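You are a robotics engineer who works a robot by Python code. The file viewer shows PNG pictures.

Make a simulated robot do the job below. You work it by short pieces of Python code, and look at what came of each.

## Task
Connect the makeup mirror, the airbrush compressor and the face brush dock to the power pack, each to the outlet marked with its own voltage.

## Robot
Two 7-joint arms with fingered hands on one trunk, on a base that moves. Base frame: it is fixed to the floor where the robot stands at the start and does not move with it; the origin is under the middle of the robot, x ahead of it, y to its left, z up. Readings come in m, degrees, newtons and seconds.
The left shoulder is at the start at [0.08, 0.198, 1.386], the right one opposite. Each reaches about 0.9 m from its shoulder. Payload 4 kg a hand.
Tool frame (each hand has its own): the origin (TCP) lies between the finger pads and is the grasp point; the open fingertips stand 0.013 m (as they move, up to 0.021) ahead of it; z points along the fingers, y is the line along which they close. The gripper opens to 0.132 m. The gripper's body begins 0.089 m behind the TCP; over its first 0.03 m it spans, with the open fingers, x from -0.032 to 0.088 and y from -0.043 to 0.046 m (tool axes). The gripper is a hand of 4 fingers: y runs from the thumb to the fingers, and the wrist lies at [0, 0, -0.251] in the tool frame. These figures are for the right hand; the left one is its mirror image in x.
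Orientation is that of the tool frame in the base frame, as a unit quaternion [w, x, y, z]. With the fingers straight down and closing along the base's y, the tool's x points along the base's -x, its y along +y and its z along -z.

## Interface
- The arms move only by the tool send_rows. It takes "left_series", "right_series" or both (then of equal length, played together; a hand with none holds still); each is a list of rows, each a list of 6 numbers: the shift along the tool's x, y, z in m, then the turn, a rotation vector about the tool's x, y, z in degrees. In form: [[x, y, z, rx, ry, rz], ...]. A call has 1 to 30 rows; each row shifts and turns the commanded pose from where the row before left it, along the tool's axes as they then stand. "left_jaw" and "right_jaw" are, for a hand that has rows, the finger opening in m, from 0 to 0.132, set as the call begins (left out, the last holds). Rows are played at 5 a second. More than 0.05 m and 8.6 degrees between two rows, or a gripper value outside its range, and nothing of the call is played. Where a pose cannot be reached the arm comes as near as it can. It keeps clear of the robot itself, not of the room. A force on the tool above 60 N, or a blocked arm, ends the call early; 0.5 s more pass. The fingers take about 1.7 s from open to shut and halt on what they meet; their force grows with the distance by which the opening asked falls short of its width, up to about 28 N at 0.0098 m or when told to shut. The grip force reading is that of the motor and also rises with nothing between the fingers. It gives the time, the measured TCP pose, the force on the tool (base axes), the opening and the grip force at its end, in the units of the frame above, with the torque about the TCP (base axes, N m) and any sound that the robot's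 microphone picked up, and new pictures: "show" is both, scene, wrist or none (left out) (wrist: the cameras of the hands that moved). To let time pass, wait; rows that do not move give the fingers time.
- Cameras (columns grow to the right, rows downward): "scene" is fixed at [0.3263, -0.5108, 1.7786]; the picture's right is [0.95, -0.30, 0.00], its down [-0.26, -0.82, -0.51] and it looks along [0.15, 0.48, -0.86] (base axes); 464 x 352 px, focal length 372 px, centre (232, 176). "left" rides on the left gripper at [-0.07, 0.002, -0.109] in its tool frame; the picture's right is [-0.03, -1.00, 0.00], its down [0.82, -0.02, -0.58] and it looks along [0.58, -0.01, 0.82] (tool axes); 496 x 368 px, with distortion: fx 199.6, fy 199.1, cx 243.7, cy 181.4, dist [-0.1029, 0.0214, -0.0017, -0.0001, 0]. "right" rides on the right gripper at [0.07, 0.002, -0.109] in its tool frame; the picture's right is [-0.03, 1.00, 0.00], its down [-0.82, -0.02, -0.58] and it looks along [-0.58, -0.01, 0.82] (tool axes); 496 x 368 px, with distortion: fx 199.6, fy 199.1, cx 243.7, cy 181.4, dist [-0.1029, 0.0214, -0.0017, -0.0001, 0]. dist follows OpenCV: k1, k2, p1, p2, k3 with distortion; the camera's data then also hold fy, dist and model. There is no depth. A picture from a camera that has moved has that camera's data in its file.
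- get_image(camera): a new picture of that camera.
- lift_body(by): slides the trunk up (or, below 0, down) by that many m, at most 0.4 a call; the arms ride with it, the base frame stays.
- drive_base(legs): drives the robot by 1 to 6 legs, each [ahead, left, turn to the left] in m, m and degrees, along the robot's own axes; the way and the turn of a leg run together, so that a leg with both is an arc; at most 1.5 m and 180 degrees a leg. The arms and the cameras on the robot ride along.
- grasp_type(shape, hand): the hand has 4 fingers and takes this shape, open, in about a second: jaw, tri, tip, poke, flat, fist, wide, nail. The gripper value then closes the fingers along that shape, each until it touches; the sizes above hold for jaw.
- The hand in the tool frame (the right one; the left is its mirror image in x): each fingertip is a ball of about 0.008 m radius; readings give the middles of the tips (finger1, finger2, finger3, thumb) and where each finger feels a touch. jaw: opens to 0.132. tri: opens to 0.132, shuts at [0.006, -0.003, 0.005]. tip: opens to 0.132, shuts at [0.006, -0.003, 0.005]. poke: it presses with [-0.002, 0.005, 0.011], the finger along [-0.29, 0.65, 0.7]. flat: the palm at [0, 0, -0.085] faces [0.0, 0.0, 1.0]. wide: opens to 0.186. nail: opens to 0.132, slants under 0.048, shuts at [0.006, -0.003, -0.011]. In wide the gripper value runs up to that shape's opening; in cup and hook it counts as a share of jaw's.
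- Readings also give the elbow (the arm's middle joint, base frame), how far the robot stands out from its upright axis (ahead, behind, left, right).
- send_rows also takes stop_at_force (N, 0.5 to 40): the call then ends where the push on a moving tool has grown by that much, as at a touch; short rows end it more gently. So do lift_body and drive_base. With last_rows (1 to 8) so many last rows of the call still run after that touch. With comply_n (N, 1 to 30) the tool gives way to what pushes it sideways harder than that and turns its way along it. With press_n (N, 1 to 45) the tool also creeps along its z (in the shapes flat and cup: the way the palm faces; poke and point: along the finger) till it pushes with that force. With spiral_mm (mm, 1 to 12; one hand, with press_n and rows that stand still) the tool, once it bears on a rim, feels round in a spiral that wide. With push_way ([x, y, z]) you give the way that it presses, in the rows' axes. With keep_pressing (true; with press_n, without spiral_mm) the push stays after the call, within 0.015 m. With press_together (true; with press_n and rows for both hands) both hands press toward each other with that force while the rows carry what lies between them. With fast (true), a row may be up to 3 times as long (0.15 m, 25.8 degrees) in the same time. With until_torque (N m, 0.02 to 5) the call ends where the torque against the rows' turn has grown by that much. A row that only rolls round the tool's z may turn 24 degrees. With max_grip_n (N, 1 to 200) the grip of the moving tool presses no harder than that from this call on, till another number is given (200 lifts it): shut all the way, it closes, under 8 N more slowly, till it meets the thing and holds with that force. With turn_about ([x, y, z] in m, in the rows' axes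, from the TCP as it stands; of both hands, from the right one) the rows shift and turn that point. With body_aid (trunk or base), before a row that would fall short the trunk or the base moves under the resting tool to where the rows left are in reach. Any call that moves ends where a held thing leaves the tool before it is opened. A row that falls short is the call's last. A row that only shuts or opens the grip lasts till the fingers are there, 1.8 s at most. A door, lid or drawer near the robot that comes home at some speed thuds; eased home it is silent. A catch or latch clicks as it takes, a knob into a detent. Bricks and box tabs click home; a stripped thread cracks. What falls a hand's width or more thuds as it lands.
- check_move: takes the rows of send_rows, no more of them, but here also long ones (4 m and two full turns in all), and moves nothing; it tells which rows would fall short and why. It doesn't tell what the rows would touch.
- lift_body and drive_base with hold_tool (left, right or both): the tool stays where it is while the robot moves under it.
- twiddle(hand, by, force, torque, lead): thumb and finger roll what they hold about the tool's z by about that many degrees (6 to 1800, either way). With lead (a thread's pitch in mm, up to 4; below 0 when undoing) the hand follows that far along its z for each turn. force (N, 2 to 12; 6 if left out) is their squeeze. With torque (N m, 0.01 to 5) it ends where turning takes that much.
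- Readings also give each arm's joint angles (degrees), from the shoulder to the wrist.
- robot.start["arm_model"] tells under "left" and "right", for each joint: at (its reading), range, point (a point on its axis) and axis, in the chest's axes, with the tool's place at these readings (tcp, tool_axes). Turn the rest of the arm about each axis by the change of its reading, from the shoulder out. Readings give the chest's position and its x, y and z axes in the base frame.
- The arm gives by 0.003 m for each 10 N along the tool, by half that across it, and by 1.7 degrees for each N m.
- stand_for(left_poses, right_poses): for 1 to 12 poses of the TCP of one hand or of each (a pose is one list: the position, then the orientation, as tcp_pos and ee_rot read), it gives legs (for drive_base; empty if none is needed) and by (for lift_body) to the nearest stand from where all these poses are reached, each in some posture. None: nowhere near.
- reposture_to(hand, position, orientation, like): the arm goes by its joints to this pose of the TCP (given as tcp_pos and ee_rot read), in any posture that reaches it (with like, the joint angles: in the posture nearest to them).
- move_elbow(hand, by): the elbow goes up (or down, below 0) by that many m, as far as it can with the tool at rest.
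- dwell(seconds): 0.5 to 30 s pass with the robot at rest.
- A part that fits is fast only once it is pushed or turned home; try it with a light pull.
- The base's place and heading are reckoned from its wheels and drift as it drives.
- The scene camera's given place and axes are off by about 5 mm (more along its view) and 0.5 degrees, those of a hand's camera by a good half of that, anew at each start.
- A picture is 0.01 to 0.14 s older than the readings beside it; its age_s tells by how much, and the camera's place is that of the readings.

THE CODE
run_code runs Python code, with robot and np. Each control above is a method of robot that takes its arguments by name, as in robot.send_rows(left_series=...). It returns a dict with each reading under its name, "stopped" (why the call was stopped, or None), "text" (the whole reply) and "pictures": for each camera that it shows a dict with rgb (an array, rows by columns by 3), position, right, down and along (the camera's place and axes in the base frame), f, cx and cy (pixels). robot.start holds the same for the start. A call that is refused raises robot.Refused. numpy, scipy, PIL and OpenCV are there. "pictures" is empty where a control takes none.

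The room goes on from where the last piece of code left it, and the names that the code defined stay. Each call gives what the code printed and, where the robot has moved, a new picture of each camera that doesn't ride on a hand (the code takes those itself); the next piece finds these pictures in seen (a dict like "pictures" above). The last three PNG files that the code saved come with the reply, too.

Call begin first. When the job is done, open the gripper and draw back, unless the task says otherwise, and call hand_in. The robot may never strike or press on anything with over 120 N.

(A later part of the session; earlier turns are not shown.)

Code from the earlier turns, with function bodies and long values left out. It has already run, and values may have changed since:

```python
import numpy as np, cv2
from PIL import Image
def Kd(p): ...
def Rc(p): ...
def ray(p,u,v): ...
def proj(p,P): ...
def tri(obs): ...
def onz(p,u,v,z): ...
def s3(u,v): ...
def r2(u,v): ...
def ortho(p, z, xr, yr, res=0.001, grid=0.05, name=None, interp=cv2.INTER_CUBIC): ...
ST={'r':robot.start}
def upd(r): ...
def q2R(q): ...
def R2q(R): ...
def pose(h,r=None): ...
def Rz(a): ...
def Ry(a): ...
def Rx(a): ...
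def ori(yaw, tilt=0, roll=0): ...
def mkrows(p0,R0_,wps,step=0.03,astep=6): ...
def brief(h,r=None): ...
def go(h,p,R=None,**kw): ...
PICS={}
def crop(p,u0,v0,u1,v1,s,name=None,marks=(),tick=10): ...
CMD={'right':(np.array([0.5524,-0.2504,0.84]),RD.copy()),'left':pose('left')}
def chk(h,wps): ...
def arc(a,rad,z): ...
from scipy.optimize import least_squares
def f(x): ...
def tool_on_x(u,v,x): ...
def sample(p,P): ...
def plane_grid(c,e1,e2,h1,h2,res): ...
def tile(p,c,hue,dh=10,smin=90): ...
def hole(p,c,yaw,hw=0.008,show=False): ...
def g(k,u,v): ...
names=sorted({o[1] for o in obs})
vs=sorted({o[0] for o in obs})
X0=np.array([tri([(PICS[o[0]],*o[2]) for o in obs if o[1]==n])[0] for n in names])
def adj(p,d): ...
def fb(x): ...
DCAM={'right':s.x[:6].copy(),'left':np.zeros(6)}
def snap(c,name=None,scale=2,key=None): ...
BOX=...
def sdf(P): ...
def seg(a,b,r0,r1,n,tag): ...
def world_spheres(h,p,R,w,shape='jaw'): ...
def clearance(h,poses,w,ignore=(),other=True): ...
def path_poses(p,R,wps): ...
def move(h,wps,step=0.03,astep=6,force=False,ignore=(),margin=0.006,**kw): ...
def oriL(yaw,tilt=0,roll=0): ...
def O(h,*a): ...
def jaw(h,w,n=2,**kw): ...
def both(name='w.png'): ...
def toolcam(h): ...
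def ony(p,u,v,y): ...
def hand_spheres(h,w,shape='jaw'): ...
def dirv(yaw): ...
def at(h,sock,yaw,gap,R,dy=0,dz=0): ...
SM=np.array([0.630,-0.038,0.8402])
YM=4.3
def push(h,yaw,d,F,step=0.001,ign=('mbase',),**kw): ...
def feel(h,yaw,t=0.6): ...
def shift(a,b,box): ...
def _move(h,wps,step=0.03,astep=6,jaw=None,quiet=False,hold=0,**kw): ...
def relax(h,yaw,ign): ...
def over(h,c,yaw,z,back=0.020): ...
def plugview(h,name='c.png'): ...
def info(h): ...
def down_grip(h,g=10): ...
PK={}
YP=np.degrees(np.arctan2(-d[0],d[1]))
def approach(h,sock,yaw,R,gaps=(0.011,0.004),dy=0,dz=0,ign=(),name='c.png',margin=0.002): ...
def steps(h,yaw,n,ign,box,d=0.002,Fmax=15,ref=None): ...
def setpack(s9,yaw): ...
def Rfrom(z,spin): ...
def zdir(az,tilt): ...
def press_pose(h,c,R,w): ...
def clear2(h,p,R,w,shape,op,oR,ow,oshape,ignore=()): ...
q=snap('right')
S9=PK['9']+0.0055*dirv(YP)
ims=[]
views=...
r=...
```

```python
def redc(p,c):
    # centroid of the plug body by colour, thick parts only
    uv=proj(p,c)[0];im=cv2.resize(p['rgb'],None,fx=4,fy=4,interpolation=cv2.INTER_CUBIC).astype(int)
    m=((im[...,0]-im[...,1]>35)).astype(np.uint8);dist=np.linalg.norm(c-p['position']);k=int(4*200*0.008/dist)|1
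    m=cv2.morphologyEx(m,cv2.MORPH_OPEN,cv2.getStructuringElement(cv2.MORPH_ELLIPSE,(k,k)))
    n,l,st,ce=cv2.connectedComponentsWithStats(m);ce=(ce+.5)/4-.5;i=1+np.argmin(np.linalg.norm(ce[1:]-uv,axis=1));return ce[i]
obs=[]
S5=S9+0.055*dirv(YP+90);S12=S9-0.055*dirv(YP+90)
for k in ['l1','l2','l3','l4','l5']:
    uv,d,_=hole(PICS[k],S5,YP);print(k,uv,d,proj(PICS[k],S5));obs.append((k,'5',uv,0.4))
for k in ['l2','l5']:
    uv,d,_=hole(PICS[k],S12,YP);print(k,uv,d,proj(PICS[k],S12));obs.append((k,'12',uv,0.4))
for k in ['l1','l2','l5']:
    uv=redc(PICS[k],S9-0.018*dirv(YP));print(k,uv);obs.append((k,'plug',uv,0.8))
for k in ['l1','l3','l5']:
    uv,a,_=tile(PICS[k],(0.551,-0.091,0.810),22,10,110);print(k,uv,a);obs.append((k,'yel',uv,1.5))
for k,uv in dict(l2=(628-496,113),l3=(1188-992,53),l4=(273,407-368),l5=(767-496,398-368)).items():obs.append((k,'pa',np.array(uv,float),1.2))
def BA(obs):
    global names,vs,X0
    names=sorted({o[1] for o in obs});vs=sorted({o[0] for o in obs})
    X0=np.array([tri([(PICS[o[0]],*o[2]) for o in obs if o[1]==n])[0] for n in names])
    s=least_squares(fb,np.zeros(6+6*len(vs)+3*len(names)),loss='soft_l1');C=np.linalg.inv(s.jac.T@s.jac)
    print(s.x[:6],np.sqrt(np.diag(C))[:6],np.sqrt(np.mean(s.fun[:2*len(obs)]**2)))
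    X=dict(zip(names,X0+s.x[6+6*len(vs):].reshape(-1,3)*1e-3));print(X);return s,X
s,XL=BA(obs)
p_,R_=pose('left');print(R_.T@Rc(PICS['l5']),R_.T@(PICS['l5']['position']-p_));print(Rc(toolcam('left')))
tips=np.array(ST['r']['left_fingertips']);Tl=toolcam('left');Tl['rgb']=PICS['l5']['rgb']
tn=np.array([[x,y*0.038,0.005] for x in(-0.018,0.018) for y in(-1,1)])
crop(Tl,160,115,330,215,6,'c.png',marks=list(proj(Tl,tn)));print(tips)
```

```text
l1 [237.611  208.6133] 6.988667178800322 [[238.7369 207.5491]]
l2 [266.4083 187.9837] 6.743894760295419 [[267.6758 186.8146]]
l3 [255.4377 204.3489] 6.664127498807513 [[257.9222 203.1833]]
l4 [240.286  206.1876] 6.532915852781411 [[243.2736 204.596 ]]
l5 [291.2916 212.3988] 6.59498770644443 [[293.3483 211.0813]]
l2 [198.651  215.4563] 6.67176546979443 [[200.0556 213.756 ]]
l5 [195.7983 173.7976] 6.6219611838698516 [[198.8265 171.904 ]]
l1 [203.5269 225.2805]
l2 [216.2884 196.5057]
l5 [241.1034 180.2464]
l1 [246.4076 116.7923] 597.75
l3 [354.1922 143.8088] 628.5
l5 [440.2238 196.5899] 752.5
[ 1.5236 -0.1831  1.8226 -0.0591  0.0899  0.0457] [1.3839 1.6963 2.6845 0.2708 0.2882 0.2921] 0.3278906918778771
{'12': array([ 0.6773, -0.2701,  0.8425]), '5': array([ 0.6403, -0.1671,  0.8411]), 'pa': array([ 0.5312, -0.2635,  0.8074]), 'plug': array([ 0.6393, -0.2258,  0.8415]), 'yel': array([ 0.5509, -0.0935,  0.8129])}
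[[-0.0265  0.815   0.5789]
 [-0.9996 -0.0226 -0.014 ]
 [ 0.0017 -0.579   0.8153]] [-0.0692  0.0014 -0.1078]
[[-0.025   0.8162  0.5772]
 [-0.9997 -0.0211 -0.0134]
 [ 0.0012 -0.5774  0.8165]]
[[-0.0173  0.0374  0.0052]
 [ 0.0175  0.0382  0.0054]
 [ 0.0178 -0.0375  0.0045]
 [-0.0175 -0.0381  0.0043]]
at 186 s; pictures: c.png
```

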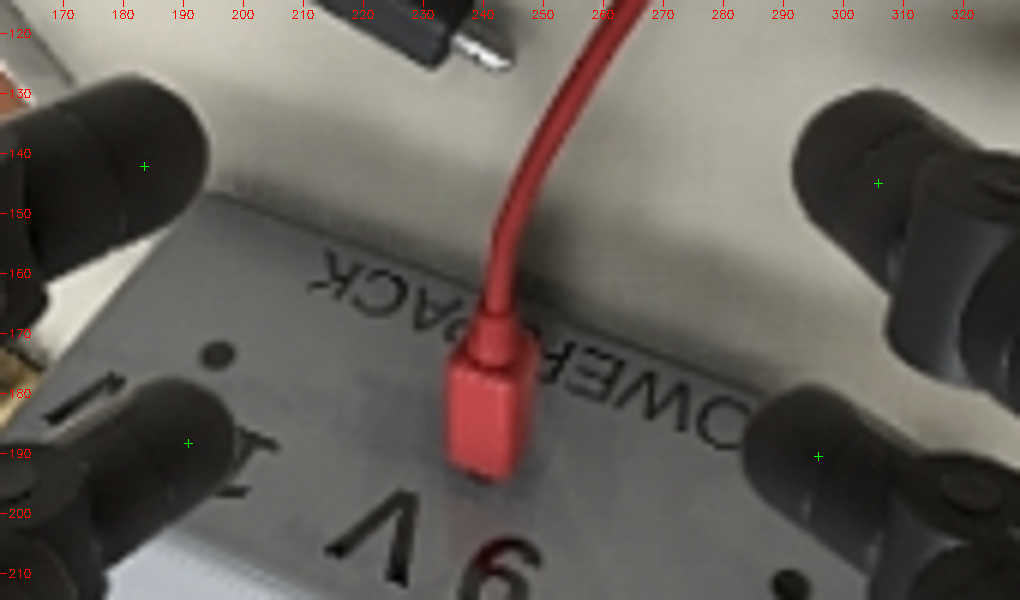

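```python
DCAM['left']=np.array([1.5,0.8,0.8,0,0,0.])
for k in ['l1','l2','l3','l4','l5']:
    raw=PICS[k]['raw'];PICS[k]=adj(raw,DCAM['left']);PICS[k]['raw']=raw
XL={n:tri([(PICS[o[0]],*o[2]) for o in obs if o[1]==n])[0] for n in ['5','12','plug']};print(XL)
S9=(XL['5']+XL['12'])/2;setpack(S9,YP)
RL=oriL(YP,20,-25);pc=XL['plug'].copy()
pL=pc-0.003*dirv(YP)-RL@np.array([0.018,0,0.005])
jaw('left',0.028,3)
r=go('left',pL-0.018*RL[:,2],RL,step=0.008,hold=2)
def lv(h,marks=(),name='c.png'):
    q=snap(h);u0=190 if h=='left' else 195;return q,crop(q,u0,130,u0+105,245,7,name,marks=marks)
Tl=toolcam('left')
q,a=lv('left',[proj(Tl,[0.018+0.003*0.94,0,0.005+0.018+0.001])[0]],None)
r=go('left',pL,RL,step=0.004,hold=2,stop_at_force=3,margin=0.004)
q,b=lv('left',[proj(Tl,[0.018,0,0.005])[0]],None)
Image.fromarray(np.hstack([a,b])).save('c.png')
```

```text
{'5': array([ 0.64  , -0.1672,  0.8424]), '12': array([ 0.6764, -0.2699,  0.8438]), 'plug': array([ 0.6386, -0.2257,  0.843 ])}
left pos [ 0.5831 -0.2321  0.8708] z [ 0.455 -0.259 -0.852] y [ 0.307 -0.853  0.423] F [0.3, 0.6, 0.2] open 0.0264 grip 0.1 stop None t 187.0
  clear [(0.0211, 'pack', 'finger'), (0.0317, 'table', 'finger')]
left pos [ 0.6095 -0.2275  0.8568] z [ 0.453 -0.257 -0.854] y [ 0.308 -0.854  0.421] F [-0.6, 0.2, 0.6] open 0.0269 grip 0.0 stop None t 188.5
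  clear [(0.0149, 'pack', 'finger'), (0.0162, 'table', 'finger')]
left pos [ 0.617  -0.2306  0.8401] z [ 0.455 -0.258 -0.852] y [ 0.308 -0.852  0.423] F [0.4, -0.4, 0.0] open 0.0269 grip 0.0 stop None t 190.1
at 190 s; pictures: scene, c.png
```

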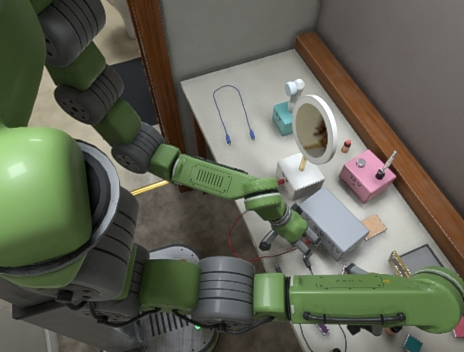

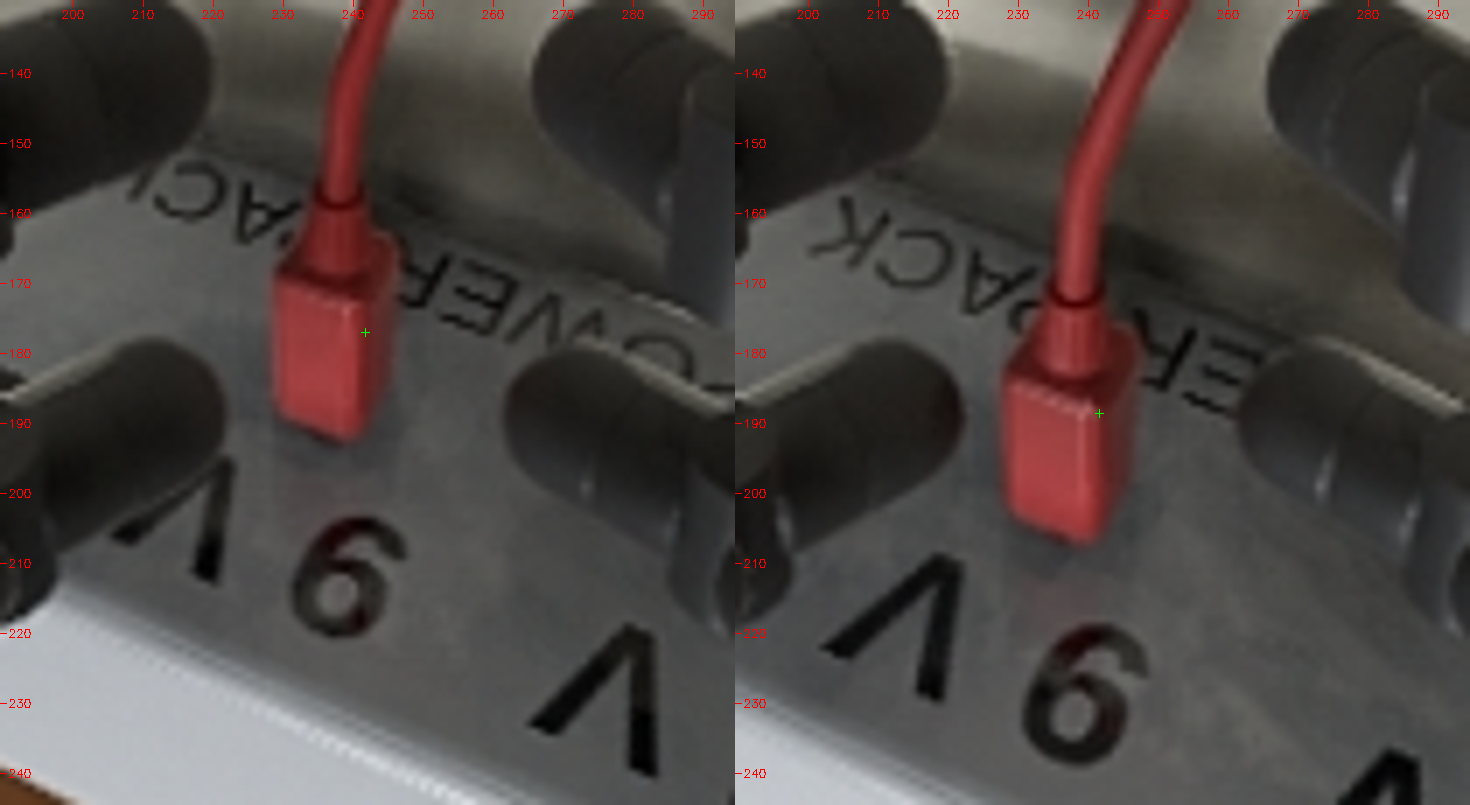

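```python
r=go('left',CMD['left'][0]+RL@np.array([0,0.0027,0.001]),step=0.002,hold=2,margin=0.004)
r=upd(robot.grasp_type(shape='jaw',hand='right'));r=jaw('right',0.0,8,max_grip_n=5)
RR=ori(30,10,25);c=S9+0.052*dirv(YP)-0.005*dirv(YP+90);c[2]=0.877;pR=press_pose('right',c,RR,0.0)
r=move('right',[(pR+[0.0,-0.08,0.06],RR),(pR+[0,0,0.02],RR)],step=0.02,hold=2,margin=0.015)
q,l=both();print(r['right_joint angles'])
```

```text
clear [(0.0146, 'pack', 'finger'), (0.0165, 'table', 'finger')]
left pos [ 0.617  -0.2328  0.8407] z [ 0.455 -0.259 -0.852] y [ 0.307 -0.853  0.423] F [0.3, 1.2, 0.0] open 0.0269 grip 0.0 stop None t 190.9
right pos [ 0.6207 -0.417   0.9822] z [-0.094  0.245 -0.965] y [-0.333  0.906  0.262] F [-0.4, -0.6, -0.1] open 0.0001 grip 5.3 stop None t 198.2
  clear [(0.02, 'pack', 'finger'), (0.0534, 'ring', 'finger')]
right pos [ 0.7211 -0.1904  0.9158] z [-0.061  0.448 -0.892] y [-0.453  0.784  0.424] F [0.2, -0.4, 0.8] open 0.0001 grip 5.1 stop None t 201.9
[-2.0, 25.0, 20.8, 52.3, 163.8, 124.2, 24.7]
at 202 s; pictures: scene, w.png
```

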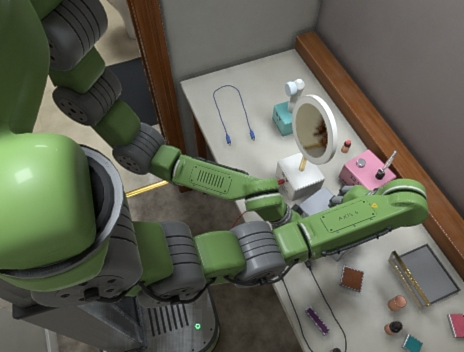

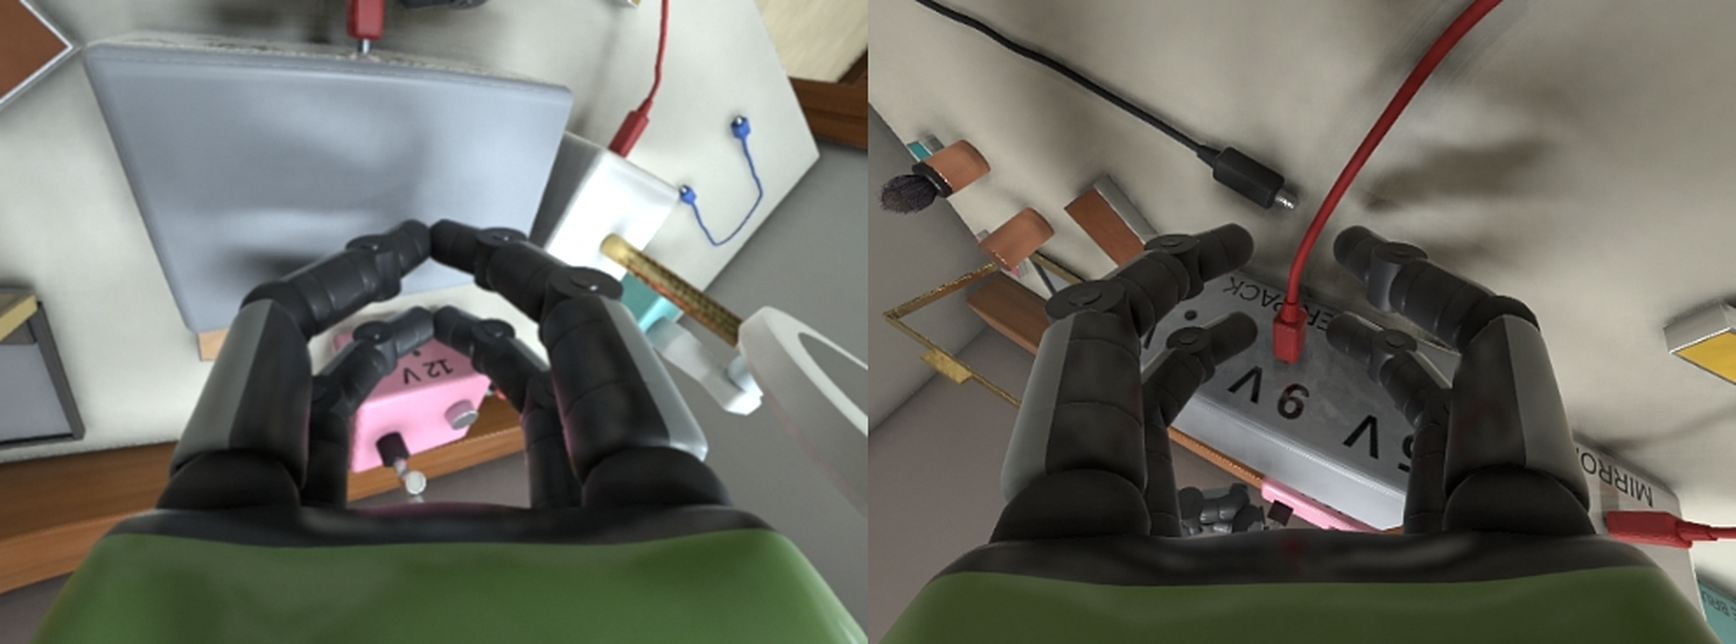

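```python
RR=ori(28,10,22);pR=press_pose('right',c,RR,0.0)
r=go('right',pR+[0,0,0.008],RR,step=0.006,hold=1,margin=0.004)
r=go('right',pR+[0,0,-0.015],step=0.002,stop_at_force=3,ignore=('pack',),margin=-0.02)
print('top at',pose('right')[0][2]-pR[2]+0.877)
def press(h,N):
    pw=[float(x) for x in pose(h)[1].T@np.array([0,0,-1.])]
    r=upd(robot.send_rows(**{h+'_series':[[0.]*6]*6},press_n=N,push_way=pw,keep_pressing=True));brief(h);CMD[h]=pose(h);return r
r=press('right',15)
q=snap('right');l=snap('left')
Image.fromarray(np.hstack([crop(q,150,0,270,80,7),crop(l,200,150,280,230,7)])).save('c.png')
```

```text
clear [(0.008, 'pack', 'finger'), (0.0486, 'otherarm', 'forearm')]
right pos [ 0.7203 -0.1898  0.9037] z [-0.024  0.41  -0.912] y [-0.434  0.818  0.379] F [-0.4, -0.3, 0.1] open 0.0001 grip 5.0 stop None t 202.8
  clear [(-0.0012, 'pack', 'prox'), (0.0392, 'otherarm', 'cam')]
right pos [ 0.7218 -0.1892  0.899 ] z [-0.024  0.408 -0.913] y [-0.434  0.818  0.377] F [-0.7, 0.4, 1.4] open 0.0001 grip 5.1 stop stopped in row 5 (right hand): the force on the tool changed by as much as was asked; the commanded pose now lies on the row's line, as far along as the tool got t 204.3
top at 0.8805395898497081
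right pos [ 0.724  -0.1916  0.8958] z [-0.025  0.404 -0.914] y [-0.435  0.819  0.374] F [1.2, -3.3, 14.9] open 0.0001 grip 5.1 stop None t 205.9
at 206 s; pictures: scene, c.png
```

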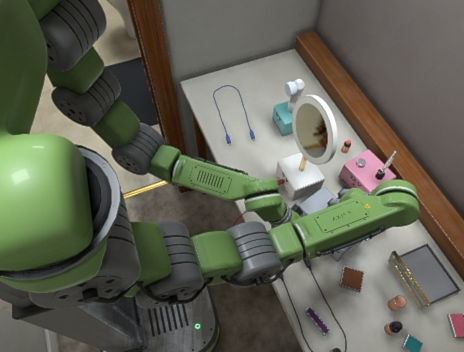

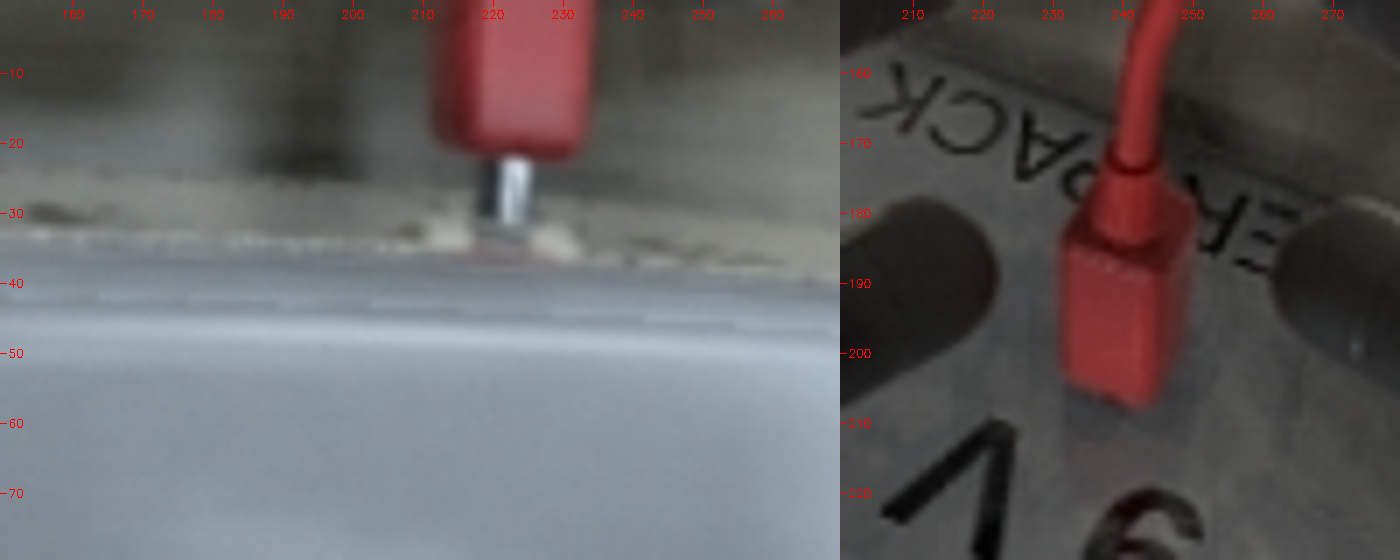

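```python
for k in ['pack','mbase','comp','dock']:
    c_,hs,y=BOX[k];BOX[k]=[(c_[0],c_[1],0.8395),(hs[0],hs[1],0.041),y]
def setpack(s9,yaw):
    c=np.array(s9)+0.049*dirv(yaw);BOX['pack']=[(c[0],c[1],0.8395),(0.050,0.085,0.041),yaw]
r=jaw('left',0.0,6,max_grip_n=5);info('left')
r=jaw('left',0.0,3,max_grip_n=12);info('left');brief('right')
q=snap('right');l=snap('left')
Image.fromarray(np.hstack([crop(q,150,0,270,80,7),crop(l,200,150,280,230,7)])).save('c.png')
```

```text
left pos [ 0.6163 -0.2329  0.8415] z [ 0.455 -0.259 -0.852] y [ 0.307 -0.853  0.423] F [1.8, -0.1, -0.9] open 0.0002 grip 5.5 stop None t 208.2
 tips [[-0.0186, 0.0079, 0.006], [0.0179, 0.0142, 0.0049], [0.0182, -0.0108, 0.0051], [-0.018, -0.0024, 0.0063]] touch [None, [0.0189, 0.0079, 0.0054], [0.0181, -0.0067, 0.0072], None]
left pos [ 0.6164 -0.2329  0.8414] z [ 0.455 -0.259 -0.852] y [ 0.307 -0.853  0.423] F [0.7, 0.2, 0.3] open 0.0002 grip 12.5 stop None t 208.9
 tips [[-0.0186, 0.0079, 0.006], [0.0174, 0.0132, 0.0036], [0.0177, -0.0102, 0.0046], [-0.0178, -0.0024, 0.0056]] touch [None, [0.0187, 0.008, 0.0027], [0.0185, -0.0057, 0.0059], None]
right pos [ 0.7238 -0.193   0.8959] z [-0.024  0.406 -0.914] y [-0.437  0.818  0.375] F [1.1, -3.6, 13.9] open 0.0001 grip 5.1 stop None t 208.9
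at 209 s; pictures: scene, c.png
```

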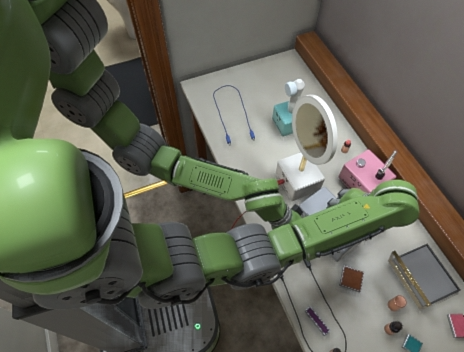

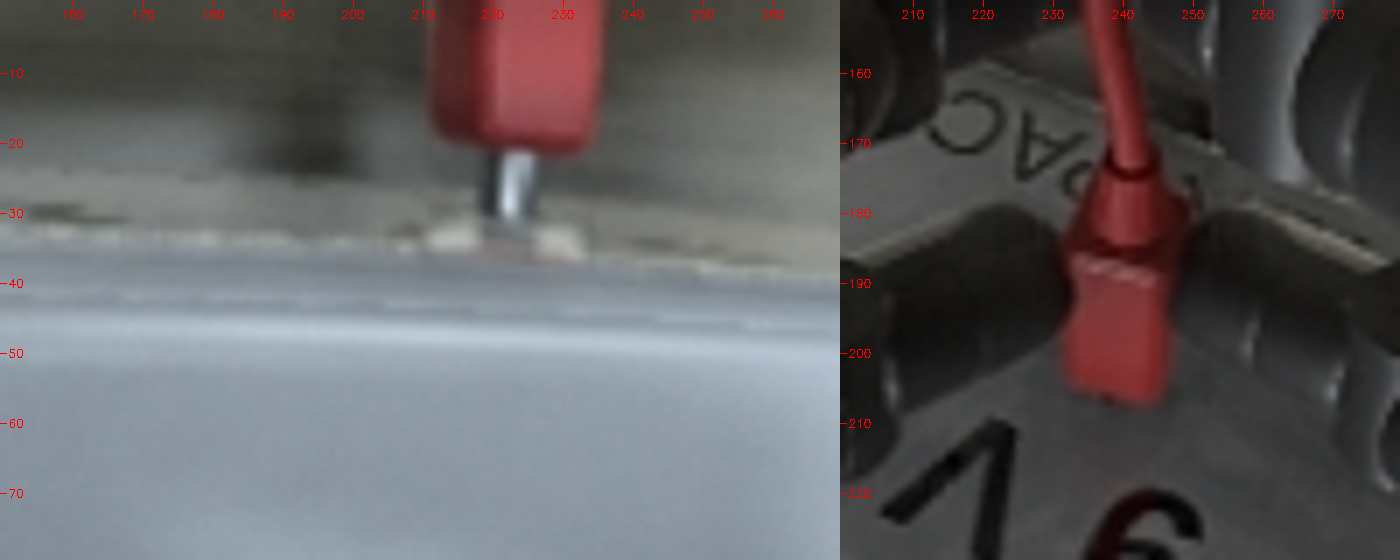

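```python
def steps2(h,yaw,n,ign,cam,box,d=0.002,Fmax=16,s=5,name='c.png'):
    p0=pose(h)[0];ims=[];o='left' if h=='right' else 'right'
    for i in range(n):
        r=go(h,CMD[h][0]+d*dirv(yaw),step=0.001,ignore=ign,margin=-0.03,quiet=True,hold=3,force=True)
        F=np.array(r.get(h+'_mean force',r[h+'_wrist_force']))@Rz(yaw);Fo=np.array(r.get(o+'_mean force',r[o+'_wrist_force']))@Rz(yaw)
        q=snap(cam);ims.append(crop(q,*box,s))
        snd=[l for l in r['text'].split('\n') if any(w in l for w in('sound','click','heard','snap'))]
        print(i,'F',F.round(1),'other',Fo.round(1),'adv',((pose(h)[0]-p0)@Rz(yaw)*1000).round(1),snd,r['stopped'])
        if F[0]<-Fmax or r['stopped']:break
    while len(ims)%4:ims.append(np.zeros_like(ims[0]))
    Image.fromarray(np.vstack([np.hstack(ims[i:i+4]) for i in range(0,len(ims),4)])).save(name)
steps2('left',YP,7,('pack',),'right',(195,0,255,50),Fmax=14)
l=snap('left');crop(l,200,150,280,230,7,'w.png');
```

```text
0 F [-3.7 -0.  -0.4] other [ 1.2 -4.1 14.5] adv [ 1.6 -0.3  1.6] [] None
!! off by [-0.005   0.0023  0.0012] 0.2
1 F [-6.  -0.2  0.1] other [ 1.3 -4.1 15.6] adv [ 2.1 -0.3  1.7] [] None
!! off by [-0.0068  0.0022 -0.0003] 0.4
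2 F [-8.2 -0.1  0.6] other [ 1.1 -4.2 15. ] adv [2.4 0.2 0.2] [] None
!! off by [-0.0067  0.0023  0.0004] 0.4
3 F [-9.4  0.1  0.8] other [ 2.  -4.  14.8] adv [4.5 0.2 0.9] [] None
!! off by [-0.0046  0.0022 -0.0007] 0.2
4 F [-4.5 -0.1 -0.2] other [ 1.1 -4.1 15.3] adv [ 8.4 -0.6 -0.2] [] None
!! off by [-0.0055  0.0014  0.0014] 0.2
5 F [-7.6 -0.   0.5] other [ 1.9 -4.1 14.9] adv [ 9.3 -1.   1.9] [] None
!! off by [-0.0075  0.0016 -0.0003] 0.3
6 F [-8.4  0.1  0.5] other [ 1.2 -3.9 14.6] adv [ 9.5 -0.1  0.2] ['heard: snap'] None
at 217 s; pictures: scene, c.png, w.png
```

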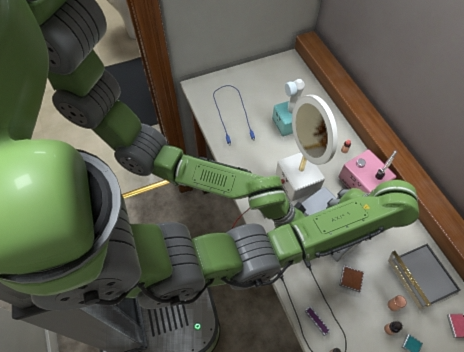

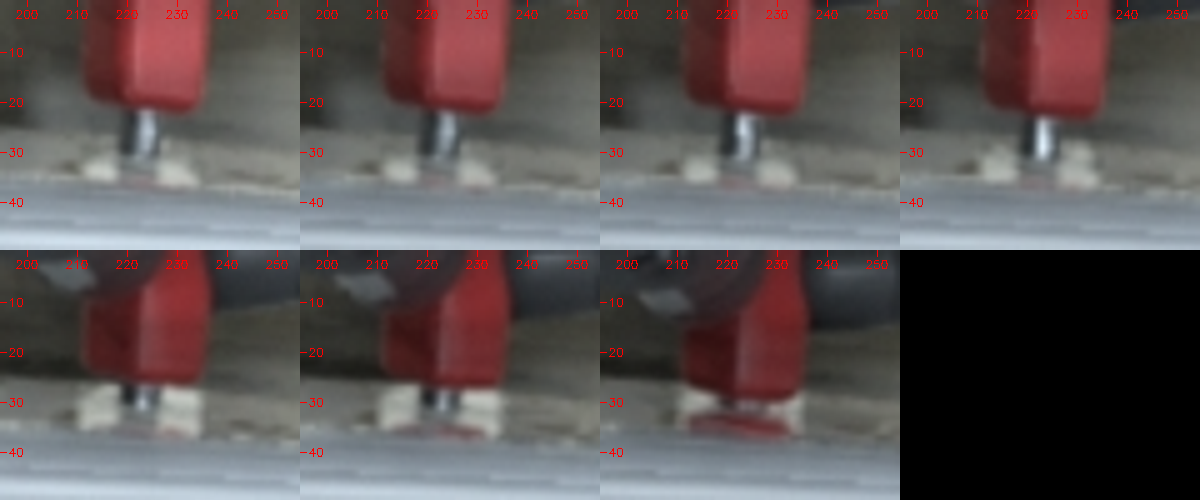

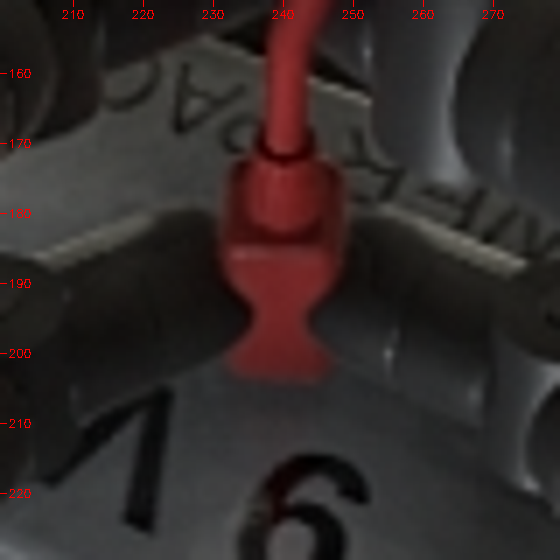

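```python
print(ST['r']['text'][-420:])
steps2('left',YP,2,('pack',),'right',(195,0,255,50),Fmax=12,d=0.0017)
l=snap('left');crop(l,200,150,280,230,7,'w.png');info('left')
```

```text
120.4, 28.6]
right_elbow: [0.4217, -0.3117, 1.1188]
left joints allow a turn about the tool's z of: [310.0, -40.0]
trunk travel left (down, up): [-0.78, 0.06]
robot x, y, heading: [0.1296, -0.1171, -0.4]
stands out: [0.658, 0.275, 0.291, 0.275]
chest position: [0.1304, -0.1204, 1.3706]
chest axes: [[1.0, -0.0048, 0.0002], [0.0048, 1.0, 0.0012], [-0.0002, -0.0012, 1.0]]
heard: snap
stops so far: 3, the hardest at 92 N
!! off by [-0.0068  0.0007 -0.    ] 0.4
0 F [-10.   -0.6   0.5] other [ 2.1 -3.6 14.5] adv [ 2.1 -1.1  0.3] [] None
!! off by [-0.0073  0.0034 -0.    ] 0.4
1 F [-10.1  -1.7   0.3] other [ 1.8 -3.4 14.6] adv [4.2 1.6 0.3] [] None
 tips [[-0.0186, 0.0079, 0.006], [0.0184, 0.0112, 0.004], [0.0178, -0.0084, 0.0036], [-0.0178, -0.0024, 0.0056]] touch [None, [0.0181, 0.0076, 0.0041], [0.0181, -0.0037, 0.003], None]
at 219 s; pictures: scene, c.png, w.png
```

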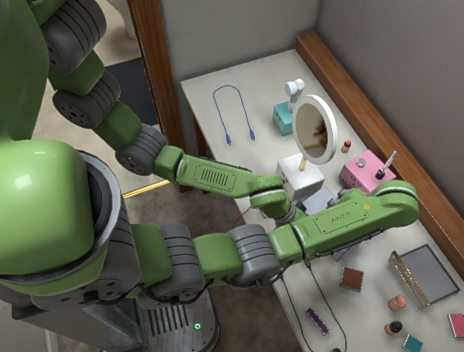

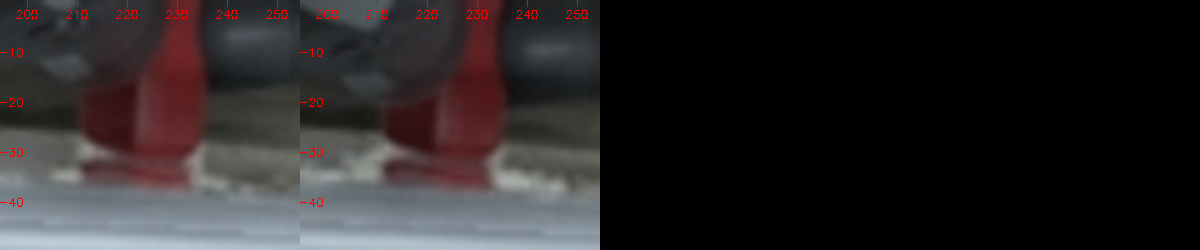

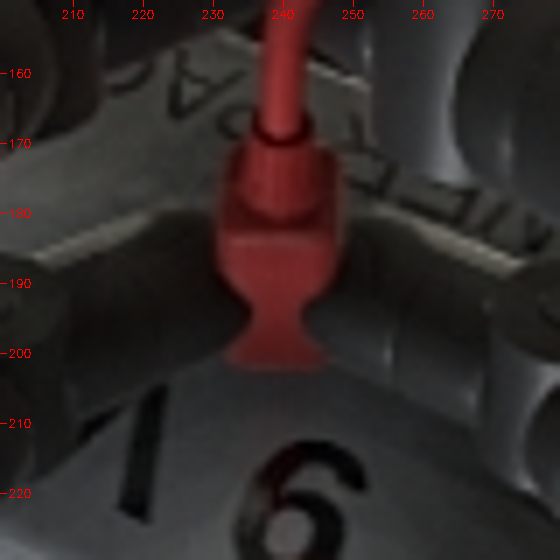

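```python
def release(h,w=0.028):
    for g_ in (10,7,4,2):
        if g_<ST['r'][h+'_grip_force']-0.5:
            r=upd(robot.send_rows(**{h+'_series':[[0.]*6]*3,h+'_jaw':0.0},max_grip_n=g_))
            print(' grip',r[h+'_grip_force'],r[h+'_wrist_force'],r['stopped'])
            if r['stopped']:raise RuntimeError(r['stopped'])
    for w_ in (0.014,w):
        r=jaw(h,w_,3,stop_at_force=10)
        if r['stopped']:raise RuntimeError(r['stopped'])
relax('left',YP,('pack',))
release('left')
CMD['left']=(pose('left')[0],RL)
r=go('left',CMD['left'][0]-0.03*RL[:,2]-0.005*dirv(YP),step=0.008,ignore=('pack',),margin=-0.01)
q=snap('right');crop(q,150,0,370,130,6,'c.png');
```

```text
mean F [-9.72 -1.68  0.53] M [0.04, 0.01, -0.02] pos [0.6288, -0.2269, 0.8419]
!! off by [-0.005   0.0039 -0.    ] 0.2
mean F [-4.52  0.19 -0.49] M [0.0, -0.01, -0.01] pos [0.6284, -0.2273, 0.8419]
!! off by [-0.0041  0.0032 -0.0001] 0.2
mean F [-2.35  0.   -1.21] M [0.02, 0.01, 0.0] pos [0.6276, -0.2288, 0.8418]
mean F [-0.76 -0.81 -2.01] M [-0.03, 0.02, -0.01] pos [0.6273, -0.2287, 0.842]
 grip 9.9 [-0.6, -0.5, -1.1] None
 grip 7.2 [0.0, -0.6, -1.9] None
 grip 3.5 [-1.3, -1.3, -1.3] None
 grip 2.2 [-0.7, 0.3, -0.3] None
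left pos [ 0.628  -0.2281  0.8428] z [ 0.456 -0.26  -0.851] y [ 0.308 -0.851  0.425] F [-0.2, 0.4, -0.3] open 0.0138 grip 0.1 stop None t 227.4
left pos [ 0.6279 -0.2281  0.8428] z [ 0.456 -0.26  -0.851] y [ 0.308 -0.851  0.425] F [0.4, -0.2, -0.8] open 0.0276 grip 0.1 stop None t 228.7
  clear [(0.0156, 'pack', 'prox'), (0.0236, 'table', 'finger')]
left pos [ 0.6089 -0.2237  0.867 ] z [ 0.456 -0.26  -0.851] y [ 0.308 -0.851  0.425] F [-0.3, -0.7, 0.5] open 0.0276 grip 0.0 stop None t 230.2
at 230 s; pictures: scene, c.png
```

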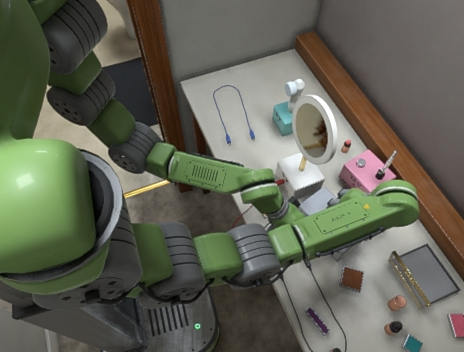

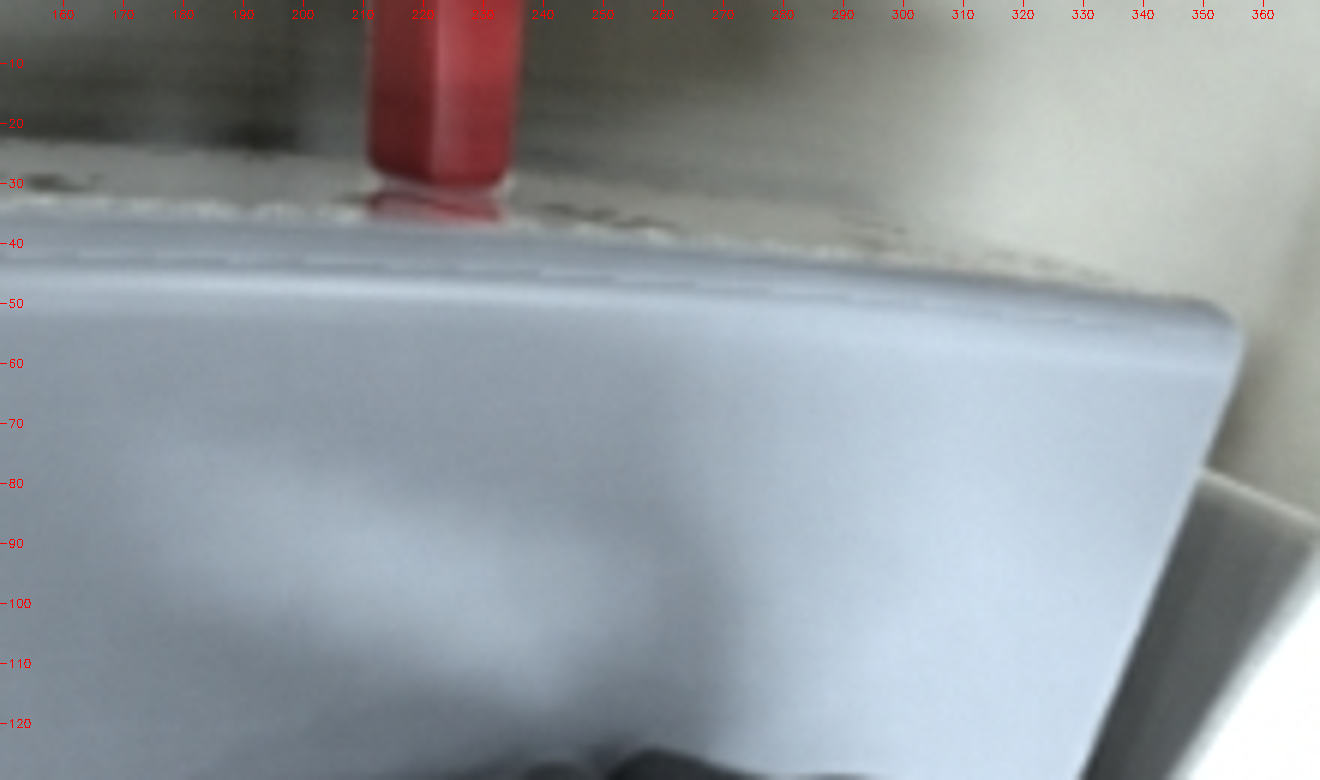

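```python
r=move('left',[((0.57,-0.18,0.90),oriL(YP,15,-20)),((0.53,0.05,0.95),oriL(0,0,0))],step=0.025)
CMD['right']=(pose('right')[0],RR)
r=go('right',CMD['right'][0]+[0,0,0.03],step=0.008,ignore=('pack',),margin=-0.005)
r=go('right',(0.68,-0.33,0.97),ori(20,0,10),step=0.025)
r=jaw('left',0.07,3)
r=move('left',[((0.55,0.02,0.93),oriL(-40)),((0.59,-0.05,0.915),oriL(-85))],hold=2,margin=0.01)
l=snap('left','w.png');uv=proj(l,SM+[0.0025,0,0])[0];print(uv,l['position']);crop(l,int(uv[0])-50,int(uv[1])-35,int(uv[0])+30,int(uv[1])+35,10,'c.png');
```

```text
clear [(0.0226, 'pack', 'finger'), (0.0428, 'otherarm', 'prox')]
left pos [0.5316 0.0501 0.9494] z [-0.008 -0.004 -1.   ] y [-0.002 -1.     0.004] F [-0.7, 0.5, 0.8] open 0.0278 grip 0.0 stop None t 233.9
  clear [(0.0204, 'pack', 'prox'), (0.0469, 'ring', 'finger')]
!! off by [-0.0031  0.0022 -0.0082] 0.2
right pos [ 0.7206 -0.1906  0.9174] z [-0.023  0.406 -0.913] y [-0.434  0.819  0.375] F [0.3, -0.6, 0.1] open 0.0001 grip 5.3 stop None t 235.1
  clear [(0.0296, 'pack', 'finger'), (0.0521, 'ring', 'finger')]
!! off by [-0.0022  0.0033 -0.0078] 0.2
right pos [ 0.6778 -0.3267  0.9622] z [-0.06   0.167 -0.984] y [-0.337  0.925  0.178] F [-0.1, 1.2, -0.9] open 0.0001 grip 5.1 stop None t 236.8
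left pos [0.5316 0.0499 0.9488] z [-0.008 -0.004 -1.   ] y [-0.002 -1.     0.004] F [-0.2, -0.1, -0.6] open 0.0693 grip 0.1 stop None t 238.8
  clear [(0.0147, 'ring', 'finger'), (0.0168, 'stem', 'finger')]
left pos [ 0.5912 -0.0517  0.9141] z [-0.006  0.003 -1.   ] y [-0.997 -0.081  0.006] F [0.4, 0.1, 0.2] open 0.0693 grip 0.0 stop None t 242.3
[290.4354 121.5088] [0.5844 0.0162 1.022 ]
at 242 s; pictures: scene, w.png, c.png
```

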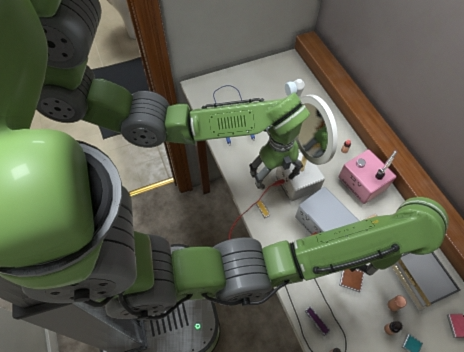

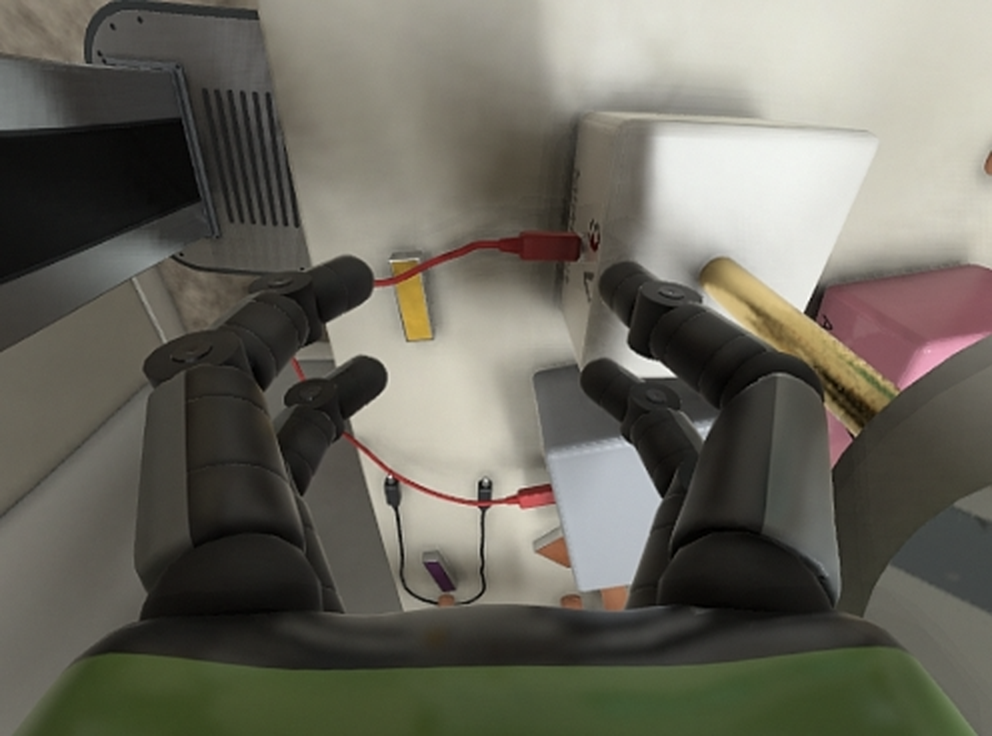

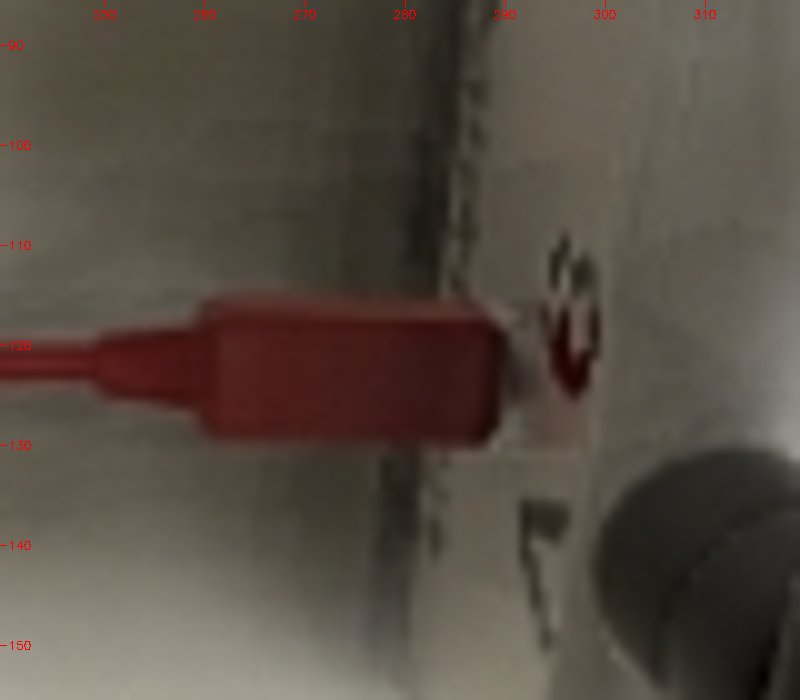

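```python
CMD['right']=(pose('right')[0],CMD['right'][1])
PICS['lm']=l
RL=oriL(YM,22,0)
r=move('left',[((0.56,-0.04,0.91),oriL(-40,5)),((0.565,-0.042,0.875),RL)],hold=2,margin=0.01,jaw=0.03)
l2=snap('left',key='lm2')
c0=np.array([0.617,-0.039,0.841])
pc,res=tri([(PICS[k],*redc(PICS[k],c0)) for k in ['lm','lm2','l2']]);print(pc,res)
pL=pc-0.005*dirv(YM)-RL@np.array([0.018,0,0.005])
r=go('left',pL-0.016*RL[:,2],RL,step=0.008,hold=2)
q,a=lv('left',[proj(Tl,[0.018+0.005*0.93,0,0.005+0.016+0.002])[0]],'c.png')
```

```text
clear [(0.0216, 'ring', 'finger'), (0.0269, 'stem', 'finger')]
left pos [ 0.5672 -0.0434  0.8736] z [ 0.373  0.023 -0.928] y [ 0.071 -0.997  0.003] F [-0.8, -0.1, -0.2] open 0.0309 grip 0.1 stop None t 246.1
[ 0.6117 -0.0411  0.8449] [array([0.8, 1.4]), array([ 0.1, -1.1]), array([ 1.6, -0.2])]
  clear [(0.0229, 'mbase', 'finger'), (0.0398, 'table', 'finger')]
left pos [ 0.584  -0.0444  0.8554] z [ 0.371  0.023 -0.928] y [ 0.071 -0.997  0.003] F [-0.4, -0.8, -0.7] open 0.0309 grip 0.0 stop None t 247.4
at 247 s; pictures: scene, c.png
```

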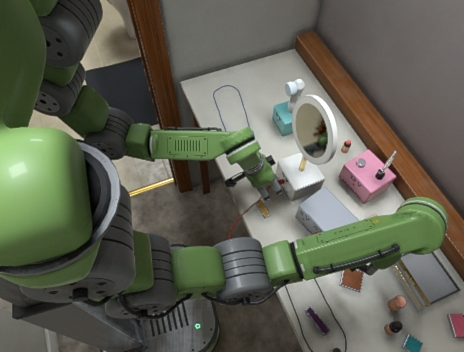

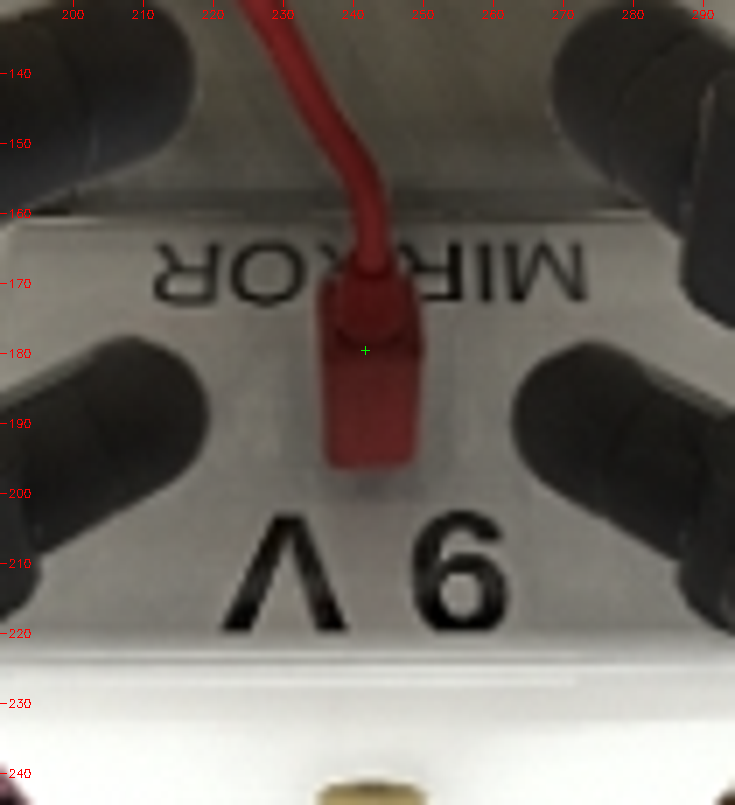

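```python
pc=np.array([0.617,-0.040,0.841])
pL=pc-0.004*dirv(YM)-RL@np.array([0.018,0,0.005])
r=go('left',pL,RL,step=0.004,hold=2,margin=0.004,stop_at_force=3)
q,a=lv('left',[proj(Tl,[0.018,0,0.005])[0]],None)
r=jaw('left',0.0,6,max_grip_n=5);r=jaw('left',0.0,3,max_grip_n=17);info('left')
q,b=lv('left',[],None);Image.fromarray(np.hstack([a,b])).save('c.png')
```

```text
clear [(0.0106, 'mbase', 'finger'), (0.021, 'table', 'finger')]
left pos [ 0.5948 -0.0425  0.8374] z [ 0.371  0.023 -0.928] y [ 0.071 -0.997  0.003] F [-0.6, -0.3, 0.7] open 0.0309 grip 0.0 stop None t 249.2
left pos [ 0.5946 -0.0425  0.8374] z [ 0.371  0.023 -0.928] y [ 0.071 -0.997  0.003] F [0.6, 0.0, 0.2] open 0.0 grip 5.5 stop None t 251.6
left pos [ 0.5947 -0.0425  0.8372] z [ 0.371  0.021 -0.928] y [ 0.07  -0.998  0.005] F [-0.3, 0.2, -1.6] open 0.0 grip 17.3 stop None t 252.5
 tips [[-0.0182, 0.0055, 0.0047], [0.0187, 0.0112, 0.0051], [0.0188, -0.0109, 0.0046], [-0.018, -0.0049, 0.0045]] touch [None, [0.0187, 0.0058, 0.005], [0.0193, -0.0055, 0.0051], None]
at 253 s; pictures: scene, c.png
```

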